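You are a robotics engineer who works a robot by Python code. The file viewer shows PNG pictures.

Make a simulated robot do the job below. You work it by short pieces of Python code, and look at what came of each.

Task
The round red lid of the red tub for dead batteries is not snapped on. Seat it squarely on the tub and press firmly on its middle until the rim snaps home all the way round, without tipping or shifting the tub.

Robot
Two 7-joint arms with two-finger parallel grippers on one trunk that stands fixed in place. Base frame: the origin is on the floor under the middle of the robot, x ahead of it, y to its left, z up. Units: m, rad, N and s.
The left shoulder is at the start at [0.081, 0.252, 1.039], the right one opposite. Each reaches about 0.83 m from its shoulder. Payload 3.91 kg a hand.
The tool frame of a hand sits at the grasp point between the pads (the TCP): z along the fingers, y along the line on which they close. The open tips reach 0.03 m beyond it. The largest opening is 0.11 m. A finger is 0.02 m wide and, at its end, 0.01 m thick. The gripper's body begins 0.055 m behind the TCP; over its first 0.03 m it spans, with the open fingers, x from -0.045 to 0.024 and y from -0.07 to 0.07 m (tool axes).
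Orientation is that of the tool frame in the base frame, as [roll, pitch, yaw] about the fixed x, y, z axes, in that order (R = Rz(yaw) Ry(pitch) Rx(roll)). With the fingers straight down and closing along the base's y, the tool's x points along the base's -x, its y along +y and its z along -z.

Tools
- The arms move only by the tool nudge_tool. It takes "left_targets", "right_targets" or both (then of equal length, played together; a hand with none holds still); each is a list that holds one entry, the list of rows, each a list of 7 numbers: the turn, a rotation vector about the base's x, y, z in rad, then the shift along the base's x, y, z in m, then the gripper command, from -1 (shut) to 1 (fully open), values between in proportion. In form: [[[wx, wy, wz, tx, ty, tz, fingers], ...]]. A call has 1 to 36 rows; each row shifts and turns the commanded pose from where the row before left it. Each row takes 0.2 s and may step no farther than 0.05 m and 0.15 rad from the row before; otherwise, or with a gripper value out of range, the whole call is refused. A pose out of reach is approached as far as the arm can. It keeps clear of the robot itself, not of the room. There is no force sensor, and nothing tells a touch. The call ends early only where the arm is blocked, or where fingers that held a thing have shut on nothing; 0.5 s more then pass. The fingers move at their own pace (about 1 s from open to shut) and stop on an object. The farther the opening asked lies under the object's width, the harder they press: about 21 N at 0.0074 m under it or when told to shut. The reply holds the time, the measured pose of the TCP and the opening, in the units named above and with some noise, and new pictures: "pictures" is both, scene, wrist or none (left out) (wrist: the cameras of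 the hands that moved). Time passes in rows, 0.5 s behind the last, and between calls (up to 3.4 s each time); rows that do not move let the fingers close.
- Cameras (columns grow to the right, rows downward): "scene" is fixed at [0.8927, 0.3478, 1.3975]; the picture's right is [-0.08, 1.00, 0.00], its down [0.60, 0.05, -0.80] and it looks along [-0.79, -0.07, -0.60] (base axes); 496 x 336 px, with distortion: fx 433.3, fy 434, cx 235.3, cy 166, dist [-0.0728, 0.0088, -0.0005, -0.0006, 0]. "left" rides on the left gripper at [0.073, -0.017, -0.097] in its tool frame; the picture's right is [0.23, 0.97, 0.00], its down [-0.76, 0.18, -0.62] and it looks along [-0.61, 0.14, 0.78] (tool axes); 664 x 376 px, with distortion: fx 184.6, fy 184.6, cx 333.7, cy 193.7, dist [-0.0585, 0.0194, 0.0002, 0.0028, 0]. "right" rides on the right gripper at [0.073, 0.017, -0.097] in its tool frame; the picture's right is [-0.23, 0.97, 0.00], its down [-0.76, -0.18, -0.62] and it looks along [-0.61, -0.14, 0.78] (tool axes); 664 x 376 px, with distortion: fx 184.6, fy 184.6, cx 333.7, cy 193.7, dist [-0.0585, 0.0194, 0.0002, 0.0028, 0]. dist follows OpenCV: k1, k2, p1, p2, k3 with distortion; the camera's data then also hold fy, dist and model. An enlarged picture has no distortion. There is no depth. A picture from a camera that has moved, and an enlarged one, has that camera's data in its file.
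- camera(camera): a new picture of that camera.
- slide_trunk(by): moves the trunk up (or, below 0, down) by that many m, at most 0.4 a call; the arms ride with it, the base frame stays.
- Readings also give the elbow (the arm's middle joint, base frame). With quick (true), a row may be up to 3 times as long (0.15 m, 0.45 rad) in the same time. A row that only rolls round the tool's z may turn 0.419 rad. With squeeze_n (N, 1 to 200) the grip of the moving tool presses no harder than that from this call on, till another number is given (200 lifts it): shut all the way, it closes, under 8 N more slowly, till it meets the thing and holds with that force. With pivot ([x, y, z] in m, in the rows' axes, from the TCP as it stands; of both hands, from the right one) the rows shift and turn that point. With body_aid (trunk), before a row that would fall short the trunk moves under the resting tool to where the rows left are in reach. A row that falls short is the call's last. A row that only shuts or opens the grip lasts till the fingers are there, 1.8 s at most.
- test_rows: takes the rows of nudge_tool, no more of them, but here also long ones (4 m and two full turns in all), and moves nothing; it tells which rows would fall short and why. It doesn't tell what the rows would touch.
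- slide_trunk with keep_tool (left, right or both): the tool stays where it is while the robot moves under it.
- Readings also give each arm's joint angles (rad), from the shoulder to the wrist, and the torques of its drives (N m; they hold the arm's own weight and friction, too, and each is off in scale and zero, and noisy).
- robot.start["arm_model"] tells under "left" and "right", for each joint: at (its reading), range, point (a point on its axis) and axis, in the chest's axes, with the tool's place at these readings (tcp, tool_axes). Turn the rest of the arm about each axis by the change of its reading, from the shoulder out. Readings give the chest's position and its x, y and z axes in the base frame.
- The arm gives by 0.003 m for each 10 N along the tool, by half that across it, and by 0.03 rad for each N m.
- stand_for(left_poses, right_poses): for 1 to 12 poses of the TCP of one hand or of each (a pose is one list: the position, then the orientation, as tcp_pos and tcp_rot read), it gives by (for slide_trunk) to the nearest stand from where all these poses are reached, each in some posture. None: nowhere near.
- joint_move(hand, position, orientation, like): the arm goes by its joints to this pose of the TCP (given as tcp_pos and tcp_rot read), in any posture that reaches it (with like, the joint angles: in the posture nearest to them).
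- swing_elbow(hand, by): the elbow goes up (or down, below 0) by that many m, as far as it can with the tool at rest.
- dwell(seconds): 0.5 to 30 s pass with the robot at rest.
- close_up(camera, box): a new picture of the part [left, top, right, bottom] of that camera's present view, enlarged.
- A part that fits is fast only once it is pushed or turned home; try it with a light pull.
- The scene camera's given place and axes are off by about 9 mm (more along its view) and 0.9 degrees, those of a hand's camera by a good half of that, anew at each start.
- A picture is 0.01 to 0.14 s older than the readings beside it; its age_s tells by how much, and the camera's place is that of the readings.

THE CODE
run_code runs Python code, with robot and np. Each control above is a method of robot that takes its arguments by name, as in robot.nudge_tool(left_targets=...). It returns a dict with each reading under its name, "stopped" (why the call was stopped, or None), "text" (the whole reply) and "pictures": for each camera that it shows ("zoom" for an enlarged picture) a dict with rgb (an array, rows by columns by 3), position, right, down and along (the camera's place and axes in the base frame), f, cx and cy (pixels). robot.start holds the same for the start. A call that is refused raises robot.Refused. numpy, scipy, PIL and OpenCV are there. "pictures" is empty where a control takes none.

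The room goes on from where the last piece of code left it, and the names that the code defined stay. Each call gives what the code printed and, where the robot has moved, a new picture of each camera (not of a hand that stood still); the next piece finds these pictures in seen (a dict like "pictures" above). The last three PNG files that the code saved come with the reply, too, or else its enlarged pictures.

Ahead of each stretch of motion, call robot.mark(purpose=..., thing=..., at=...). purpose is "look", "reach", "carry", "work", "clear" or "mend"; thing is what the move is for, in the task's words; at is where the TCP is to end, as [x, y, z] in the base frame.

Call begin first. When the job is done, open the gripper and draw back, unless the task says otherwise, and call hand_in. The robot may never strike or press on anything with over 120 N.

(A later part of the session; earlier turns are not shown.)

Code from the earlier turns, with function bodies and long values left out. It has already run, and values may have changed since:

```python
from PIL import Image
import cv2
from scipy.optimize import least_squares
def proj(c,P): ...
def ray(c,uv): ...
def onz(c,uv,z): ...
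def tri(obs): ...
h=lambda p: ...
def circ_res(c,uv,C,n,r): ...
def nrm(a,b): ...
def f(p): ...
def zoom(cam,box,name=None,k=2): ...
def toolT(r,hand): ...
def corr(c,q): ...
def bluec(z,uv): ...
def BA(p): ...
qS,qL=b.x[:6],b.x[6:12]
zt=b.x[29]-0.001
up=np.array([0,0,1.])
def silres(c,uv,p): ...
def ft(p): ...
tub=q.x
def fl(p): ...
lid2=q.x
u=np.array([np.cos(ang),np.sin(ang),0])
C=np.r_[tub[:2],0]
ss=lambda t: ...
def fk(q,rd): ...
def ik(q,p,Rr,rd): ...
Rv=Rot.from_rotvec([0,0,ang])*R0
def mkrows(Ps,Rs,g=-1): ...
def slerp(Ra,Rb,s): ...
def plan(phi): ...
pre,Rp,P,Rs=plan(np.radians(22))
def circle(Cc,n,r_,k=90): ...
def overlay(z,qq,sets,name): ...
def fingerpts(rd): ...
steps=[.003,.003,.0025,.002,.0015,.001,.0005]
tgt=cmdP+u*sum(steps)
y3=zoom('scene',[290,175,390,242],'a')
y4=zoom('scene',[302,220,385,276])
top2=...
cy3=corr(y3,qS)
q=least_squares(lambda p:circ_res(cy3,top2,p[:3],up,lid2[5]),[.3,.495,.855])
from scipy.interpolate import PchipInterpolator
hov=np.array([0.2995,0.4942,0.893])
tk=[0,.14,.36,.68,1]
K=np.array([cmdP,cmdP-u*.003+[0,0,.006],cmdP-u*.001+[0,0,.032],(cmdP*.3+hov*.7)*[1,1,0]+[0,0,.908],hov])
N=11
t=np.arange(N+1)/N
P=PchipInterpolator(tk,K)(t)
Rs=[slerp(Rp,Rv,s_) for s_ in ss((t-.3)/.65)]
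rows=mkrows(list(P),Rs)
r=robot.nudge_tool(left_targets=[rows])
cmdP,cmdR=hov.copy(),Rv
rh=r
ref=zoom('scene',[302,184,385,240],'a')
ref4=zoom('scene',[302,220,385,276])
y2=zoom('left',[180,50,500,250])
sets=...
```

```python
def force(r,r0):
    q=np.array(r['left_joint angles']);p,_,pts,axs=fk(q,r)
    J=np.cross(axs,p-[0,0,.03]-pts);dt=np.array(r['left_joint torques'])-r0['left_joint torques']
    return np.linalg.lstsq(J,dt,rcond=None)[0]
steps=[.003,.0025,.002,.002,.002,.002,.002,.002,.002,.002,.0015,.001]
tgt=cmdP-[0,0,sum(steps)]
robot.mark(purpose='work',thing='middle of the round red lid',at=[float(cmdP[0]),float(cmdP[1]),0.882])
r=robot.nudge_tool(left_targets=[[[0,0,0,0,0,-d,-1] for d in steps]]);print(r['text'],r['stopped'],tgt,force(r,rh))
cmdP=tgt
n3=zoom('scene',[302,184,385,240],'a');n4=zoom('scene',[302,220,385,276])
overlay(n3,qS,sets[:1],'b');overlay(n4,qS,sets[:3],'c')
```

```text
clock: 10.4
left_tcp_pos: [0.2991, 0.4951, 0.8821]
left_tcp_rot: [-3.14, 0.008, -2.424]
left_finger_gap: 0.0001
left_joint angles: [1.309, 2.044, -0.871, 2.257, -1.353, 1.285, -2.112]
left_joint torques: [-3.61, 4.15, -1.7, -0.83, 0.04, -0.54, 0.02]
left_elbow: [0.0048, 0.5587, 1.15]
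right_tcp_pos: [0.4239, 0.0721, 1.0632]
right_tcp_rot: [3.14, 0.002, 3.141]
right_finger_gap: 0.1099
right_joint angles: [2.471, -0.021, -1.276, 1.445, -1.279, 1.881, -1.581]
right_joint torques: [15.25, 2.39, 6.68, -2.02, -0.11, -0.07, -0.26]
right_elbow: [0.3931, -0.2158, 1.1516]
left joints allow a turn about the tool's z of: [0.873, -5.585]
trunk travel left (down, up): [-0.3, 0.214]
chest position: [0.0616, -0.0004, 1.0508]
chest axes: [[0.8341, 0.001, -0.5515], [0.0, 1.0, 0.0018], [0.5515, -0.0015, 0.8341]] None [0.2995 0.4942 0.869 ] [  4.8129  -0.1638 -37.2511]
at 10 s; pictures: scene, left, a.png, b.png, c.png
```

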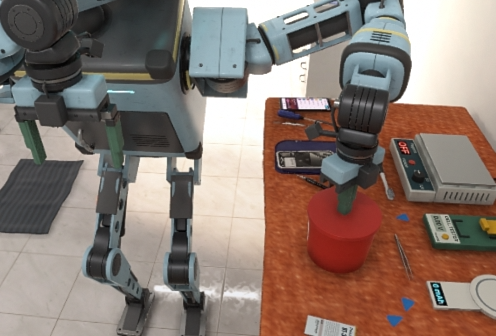

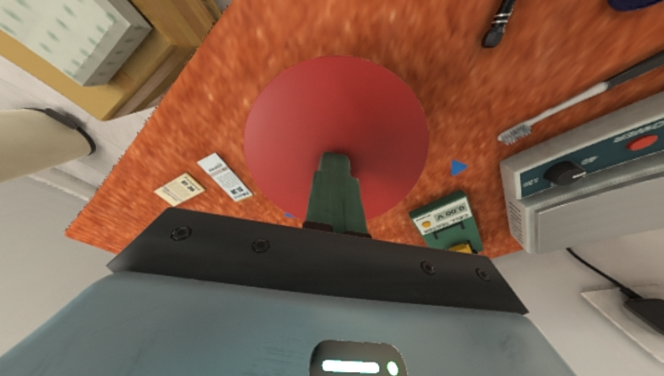

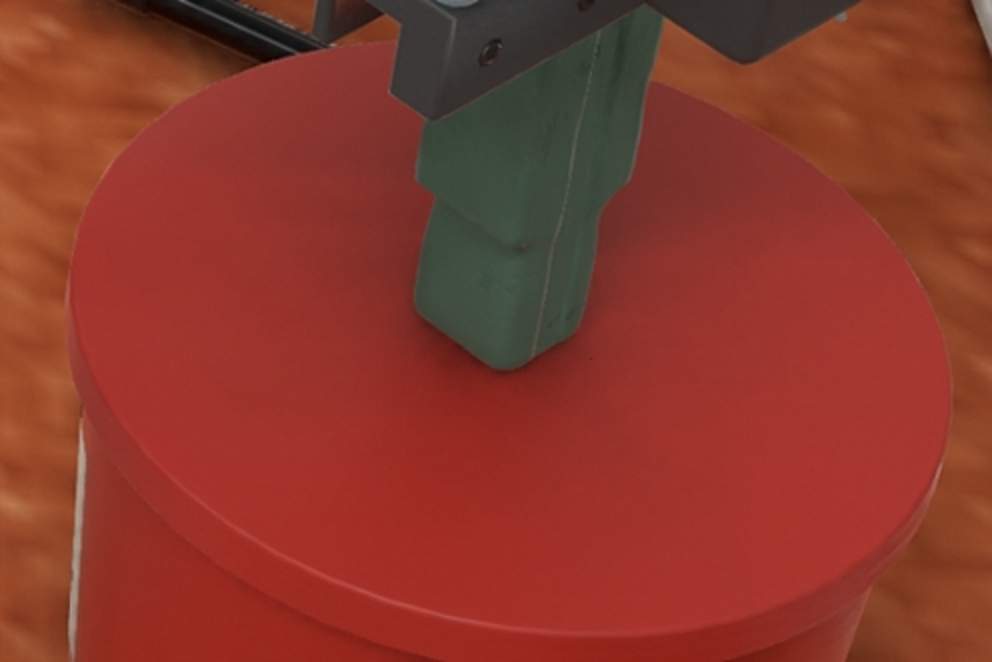

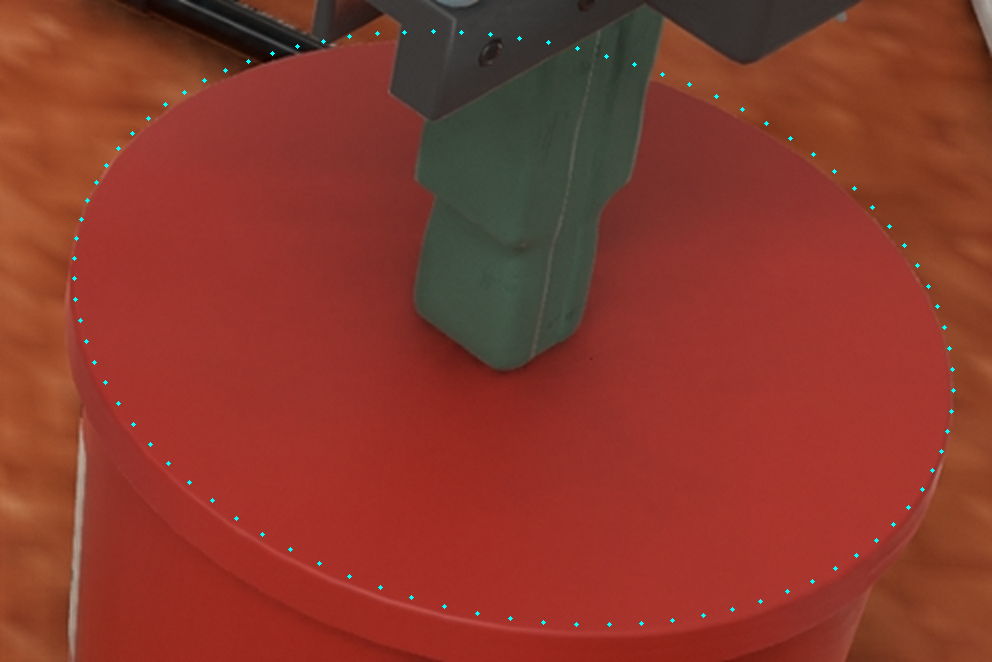

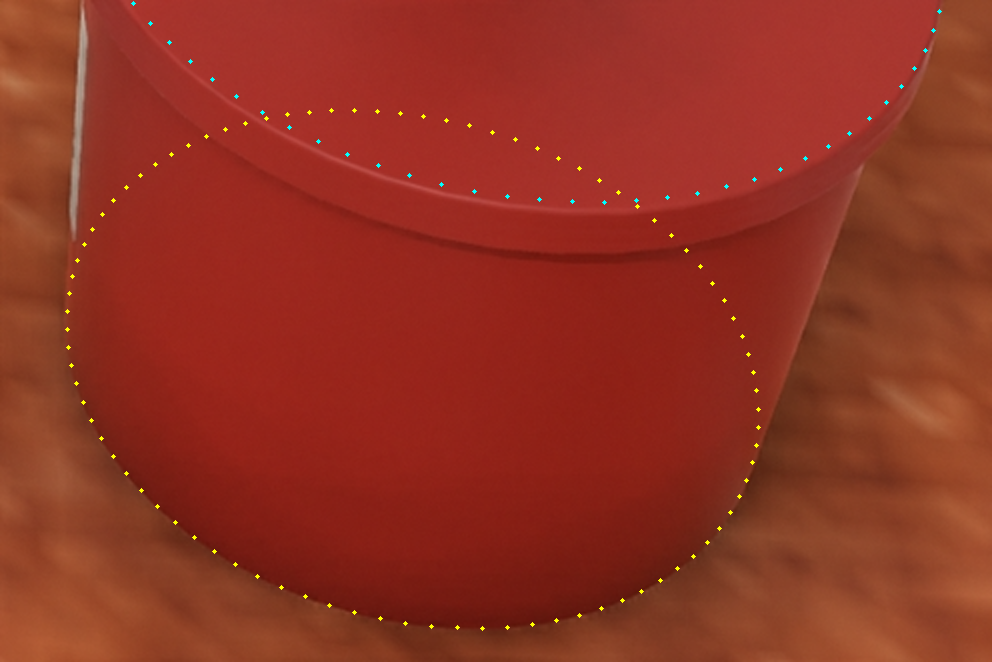

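```python
def edges(z):
    im=z['rgb'].astype(float);g=cv2.GaussianBlur((im[...,1]-im[...,2])/(im[...,0]+1),(0,0),1.0)
    out=[]
    for x in (50,60,70,80,365,385,405,425,445):
        col=g[:200,x-1:x+2].mean(1);d=-np.diff(col);i=np.argmax(d);w=np.clip(d[i-2:i+3],0,None);out.append((w@np.arange(i-2,i+3))/w.sum()+.5)
    return np.array(out)
steps=[.002,.002,.002,.001,0,0]
r=robot.nudge_tool(left_targets=[[[0,0,0,0,0,-d,-1] for d in steps]]);cmdP=cmdP-[0,0,sum(steps)]
print(r['text'],r['stopped'],cmdP,force(r,rh))
m3=zoom('scene',[302,184,385,240]);m4=zoom('scene',[302,220,385,276])
overlay(m3,qS,sets[:1],'b');overlay(m4,qS,sets[:3],'c')
print(edges(n3)-edges(ref),edges(m3)-edges(ref))
```

```text
clock: 11.7
left_tcp_pos: [0.2993, 0.495, 0.8819]
left_tcp_rot: [3.141, 0.01, -2.422]
left_finger_gap: 0.0001
left_joint angles: [1.307, 2.044, -0.871, 2.255, -1.356, 1.281, -2.112]
left_joint torques: [-6.24, 1.02, -5.51, 0.62, 0.18, -0.6, -0.02]
left_elbow: [0.0048, 0.5587, 1.15]
right_tcp_pos: [0.4224, 0.0695, 1.0641]
right_tcp_rot: [3.138, 0.0, 3.14]
right_finger_gap: 0.1099
right_joint angles: [2.471, -0.021, -1.276, 1.445, -1.279, 1.881, -1.581]
right_joint torques: [15.95, 2.58, 6.74, -2.5, -0.15, -0.06, -0.25]
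right_elbow: [0.3931, -0.2158, 1.1516]
left joints allow a turn about the tool's z of: [0.873, -5.585]
trunk travel left (down, up): [-0.3, 0.214]
chest position: [0.0615, -0.0018, 1.0514]
chest axes: [[0.8344, 0.0014, -0.5511], [0.0, 1.0, 0.0026], [0.5511, -0.0022, 0.8344]] None [0.2995 0.4942 0.862 ] [  5.3838  -1.4433 -51.0735]
[2.0069 3.9885 3.0721 3.8666 3.7524 3.6608 3.8832 3.9222 3.9236] [2.0474 3.2263 3.9263 3.9123 4.036  4.6405 4.8817 4.1136 4.8655]
at 12 s; pictures: scene, b.png, c.png
```

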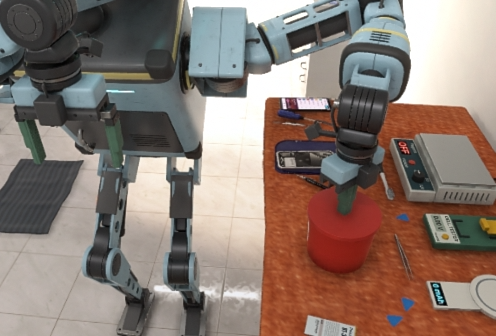

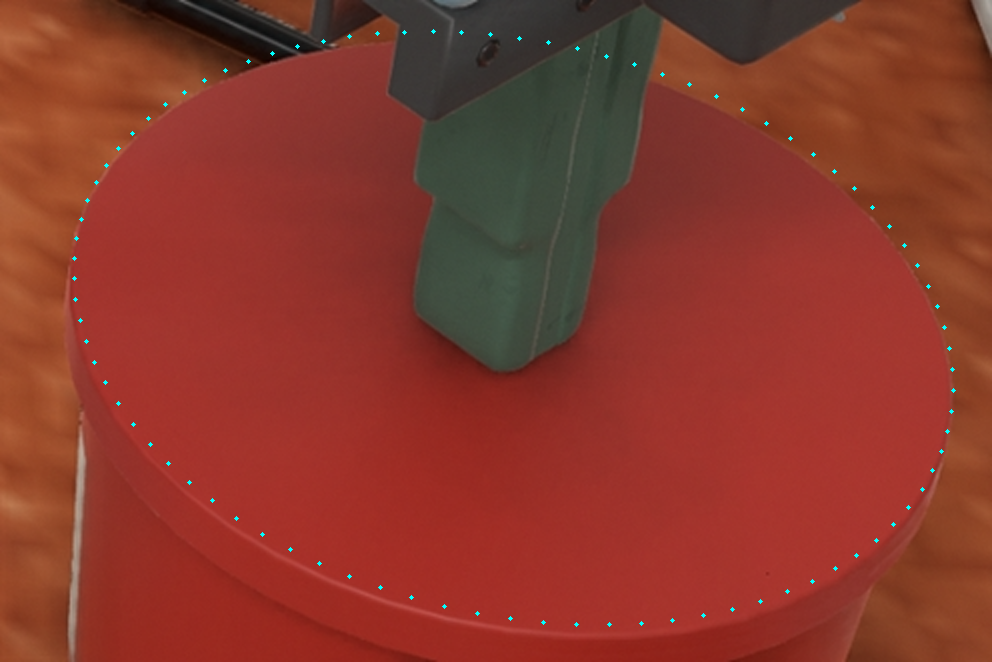

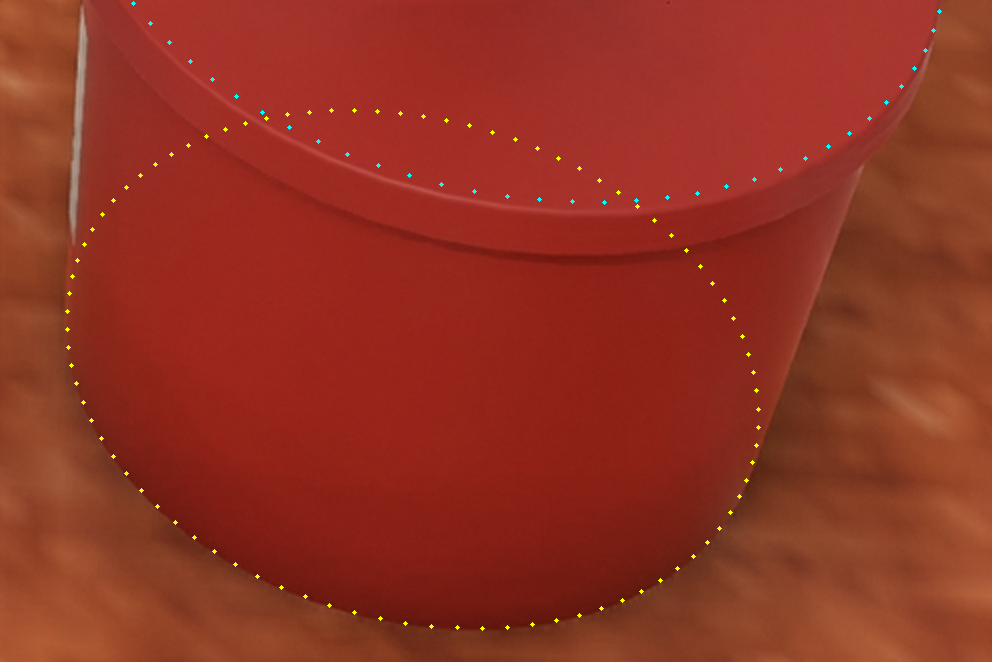

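```python
steps=[.004,.006,.008,.008,.008,.006]
robot.mark(purpose='clear',thing='round red lid',at=list(map(float,cmdP+[0,0,sum(steps)])))
r=robot.nudge_tool(left_targets=[[[0,0,0,0,0,d,-1] for d in steps]]);cmdP=cmdP+[0,0,sum(steps)]
print(r['left_tcp_pos'],r['stopped'],cmdP)
k3=zoom('scene',[302,184,385,240]);k4=zoom('scene',[302,220,385,276])
overlay(k3,qS,sets[:1],'b');overlay(k4,qS,sets[:3],'c')
print(edges(k3)-edges(ref))
Image.fromarray(np.hstack([z['rgb'][70:150,260:330] for z in (ref4,n4,m4,k4)])).resize((1120,320),Image.BICUBIC).save('a.png')
```

```text
[0.2997, 0.4937, 0.9017] None [0.2995 0.4942 0.902 ]
[2.1023 3.0452 3.021  3.1001 3.6622 3.6746 3.8232 3.047  3.0651]
at 13 s; pictures: scene, left, b.png, c.png, a.png
```

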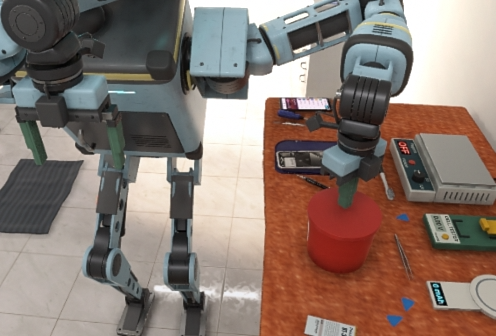

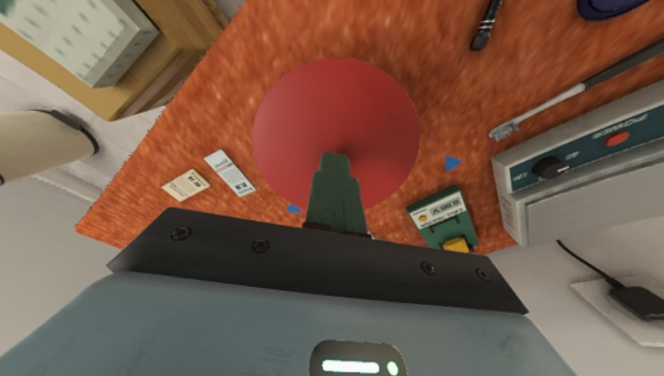

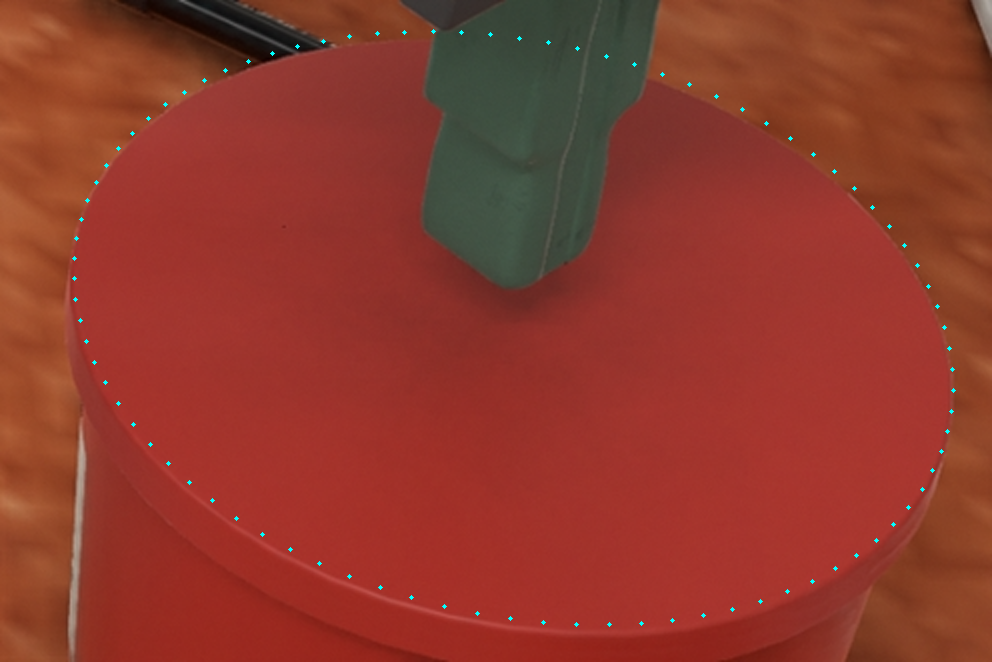

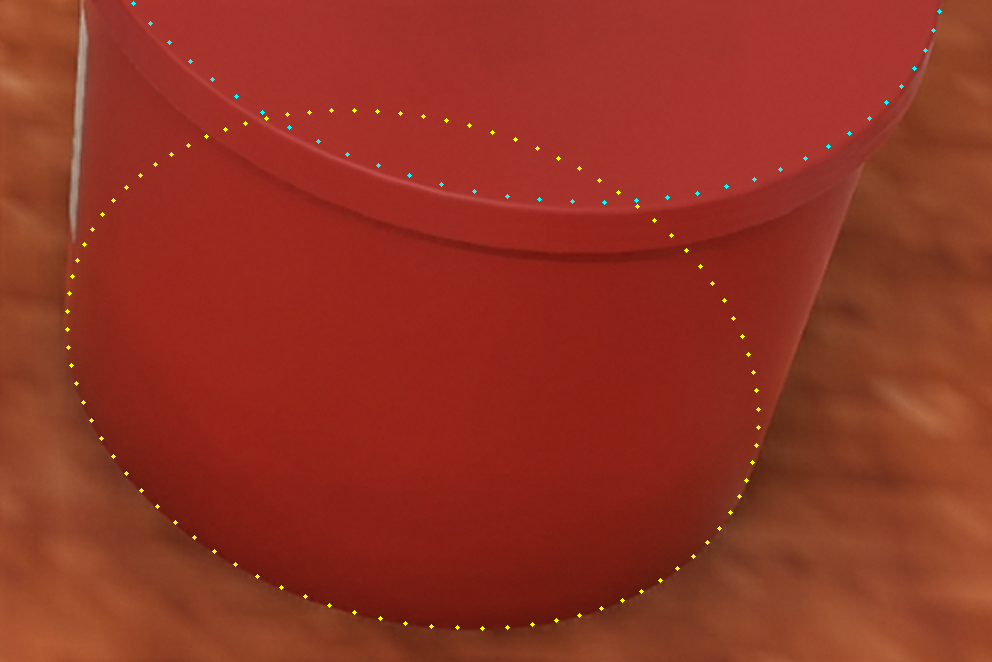

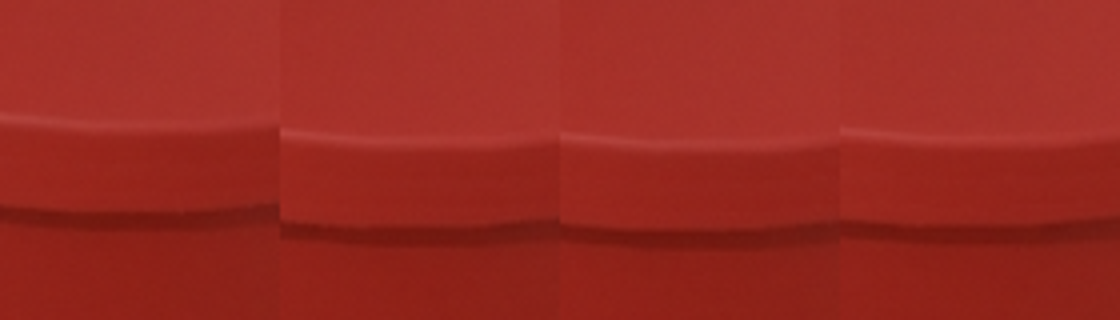

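```python
end=cmdP+[0.015,-0.04,0.12]
N=7;t=np.arange(N+1)/N;P=cmdP+np.outer(ss(t),end-cmdP)
rows=mkrows(list(P),[Rv]*(N+1),1)
tr=robot.test_rows(left_targets=[rows])['text'];print(tr)
if 'every row' in tr:
    robot.mark(purpose='clear',thing='round red lid',at=list(map(float,end)))
    r=robot.nudge_tool(left_targets=[rows]);print(r['left_tcp_pos'],r['left_finger_gap'],r['stopped'])
    e3=zoom('scene',[302,184,385,240]);print(edges(e3)-edges(ref));zoom('scene',[290,175,400,285],'a')
```

```text
every row is in reach
[0.3117, 0.456, 1.0207] 0.1096 None
[2.9373 3.0712 2.9906 3.082  3.6091 3.7323 3.1841 3.0797 4.0117]
at 15 s; pictures: scene, left, a.png
```

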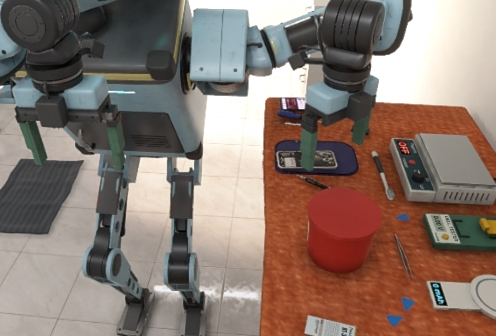

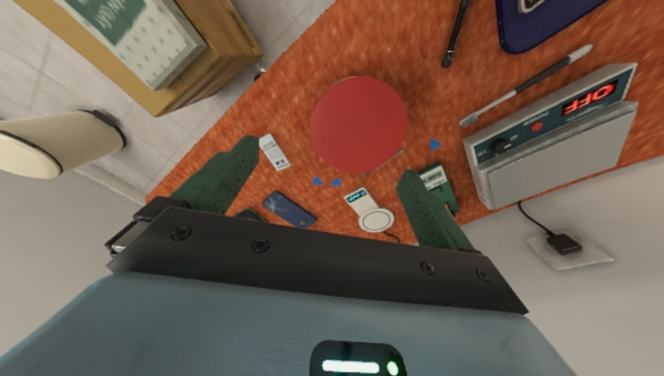

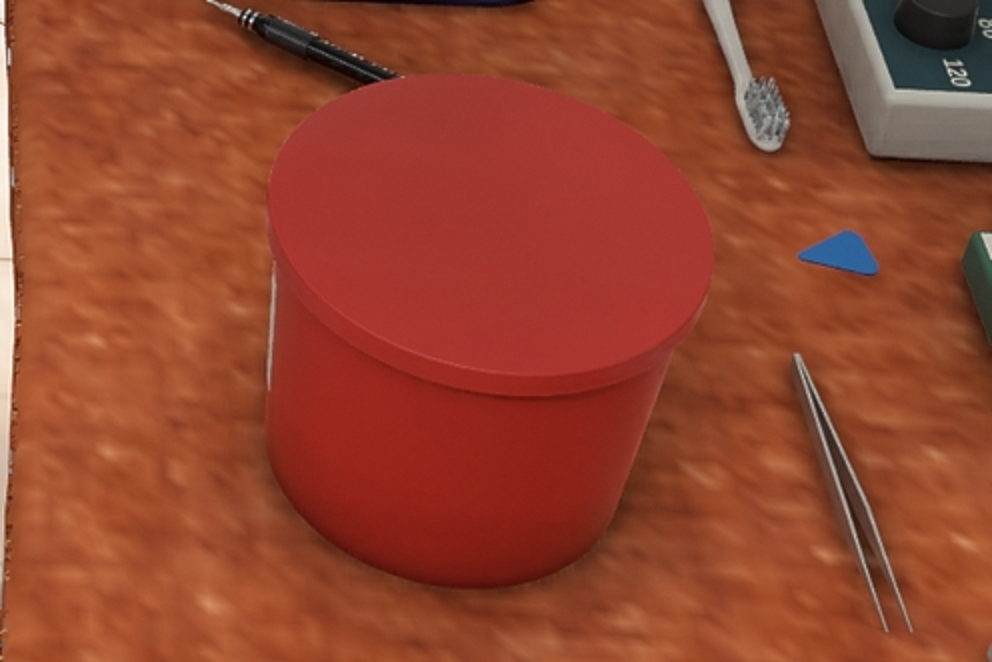

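Request:
hand_in()

```text
Handed in.
```

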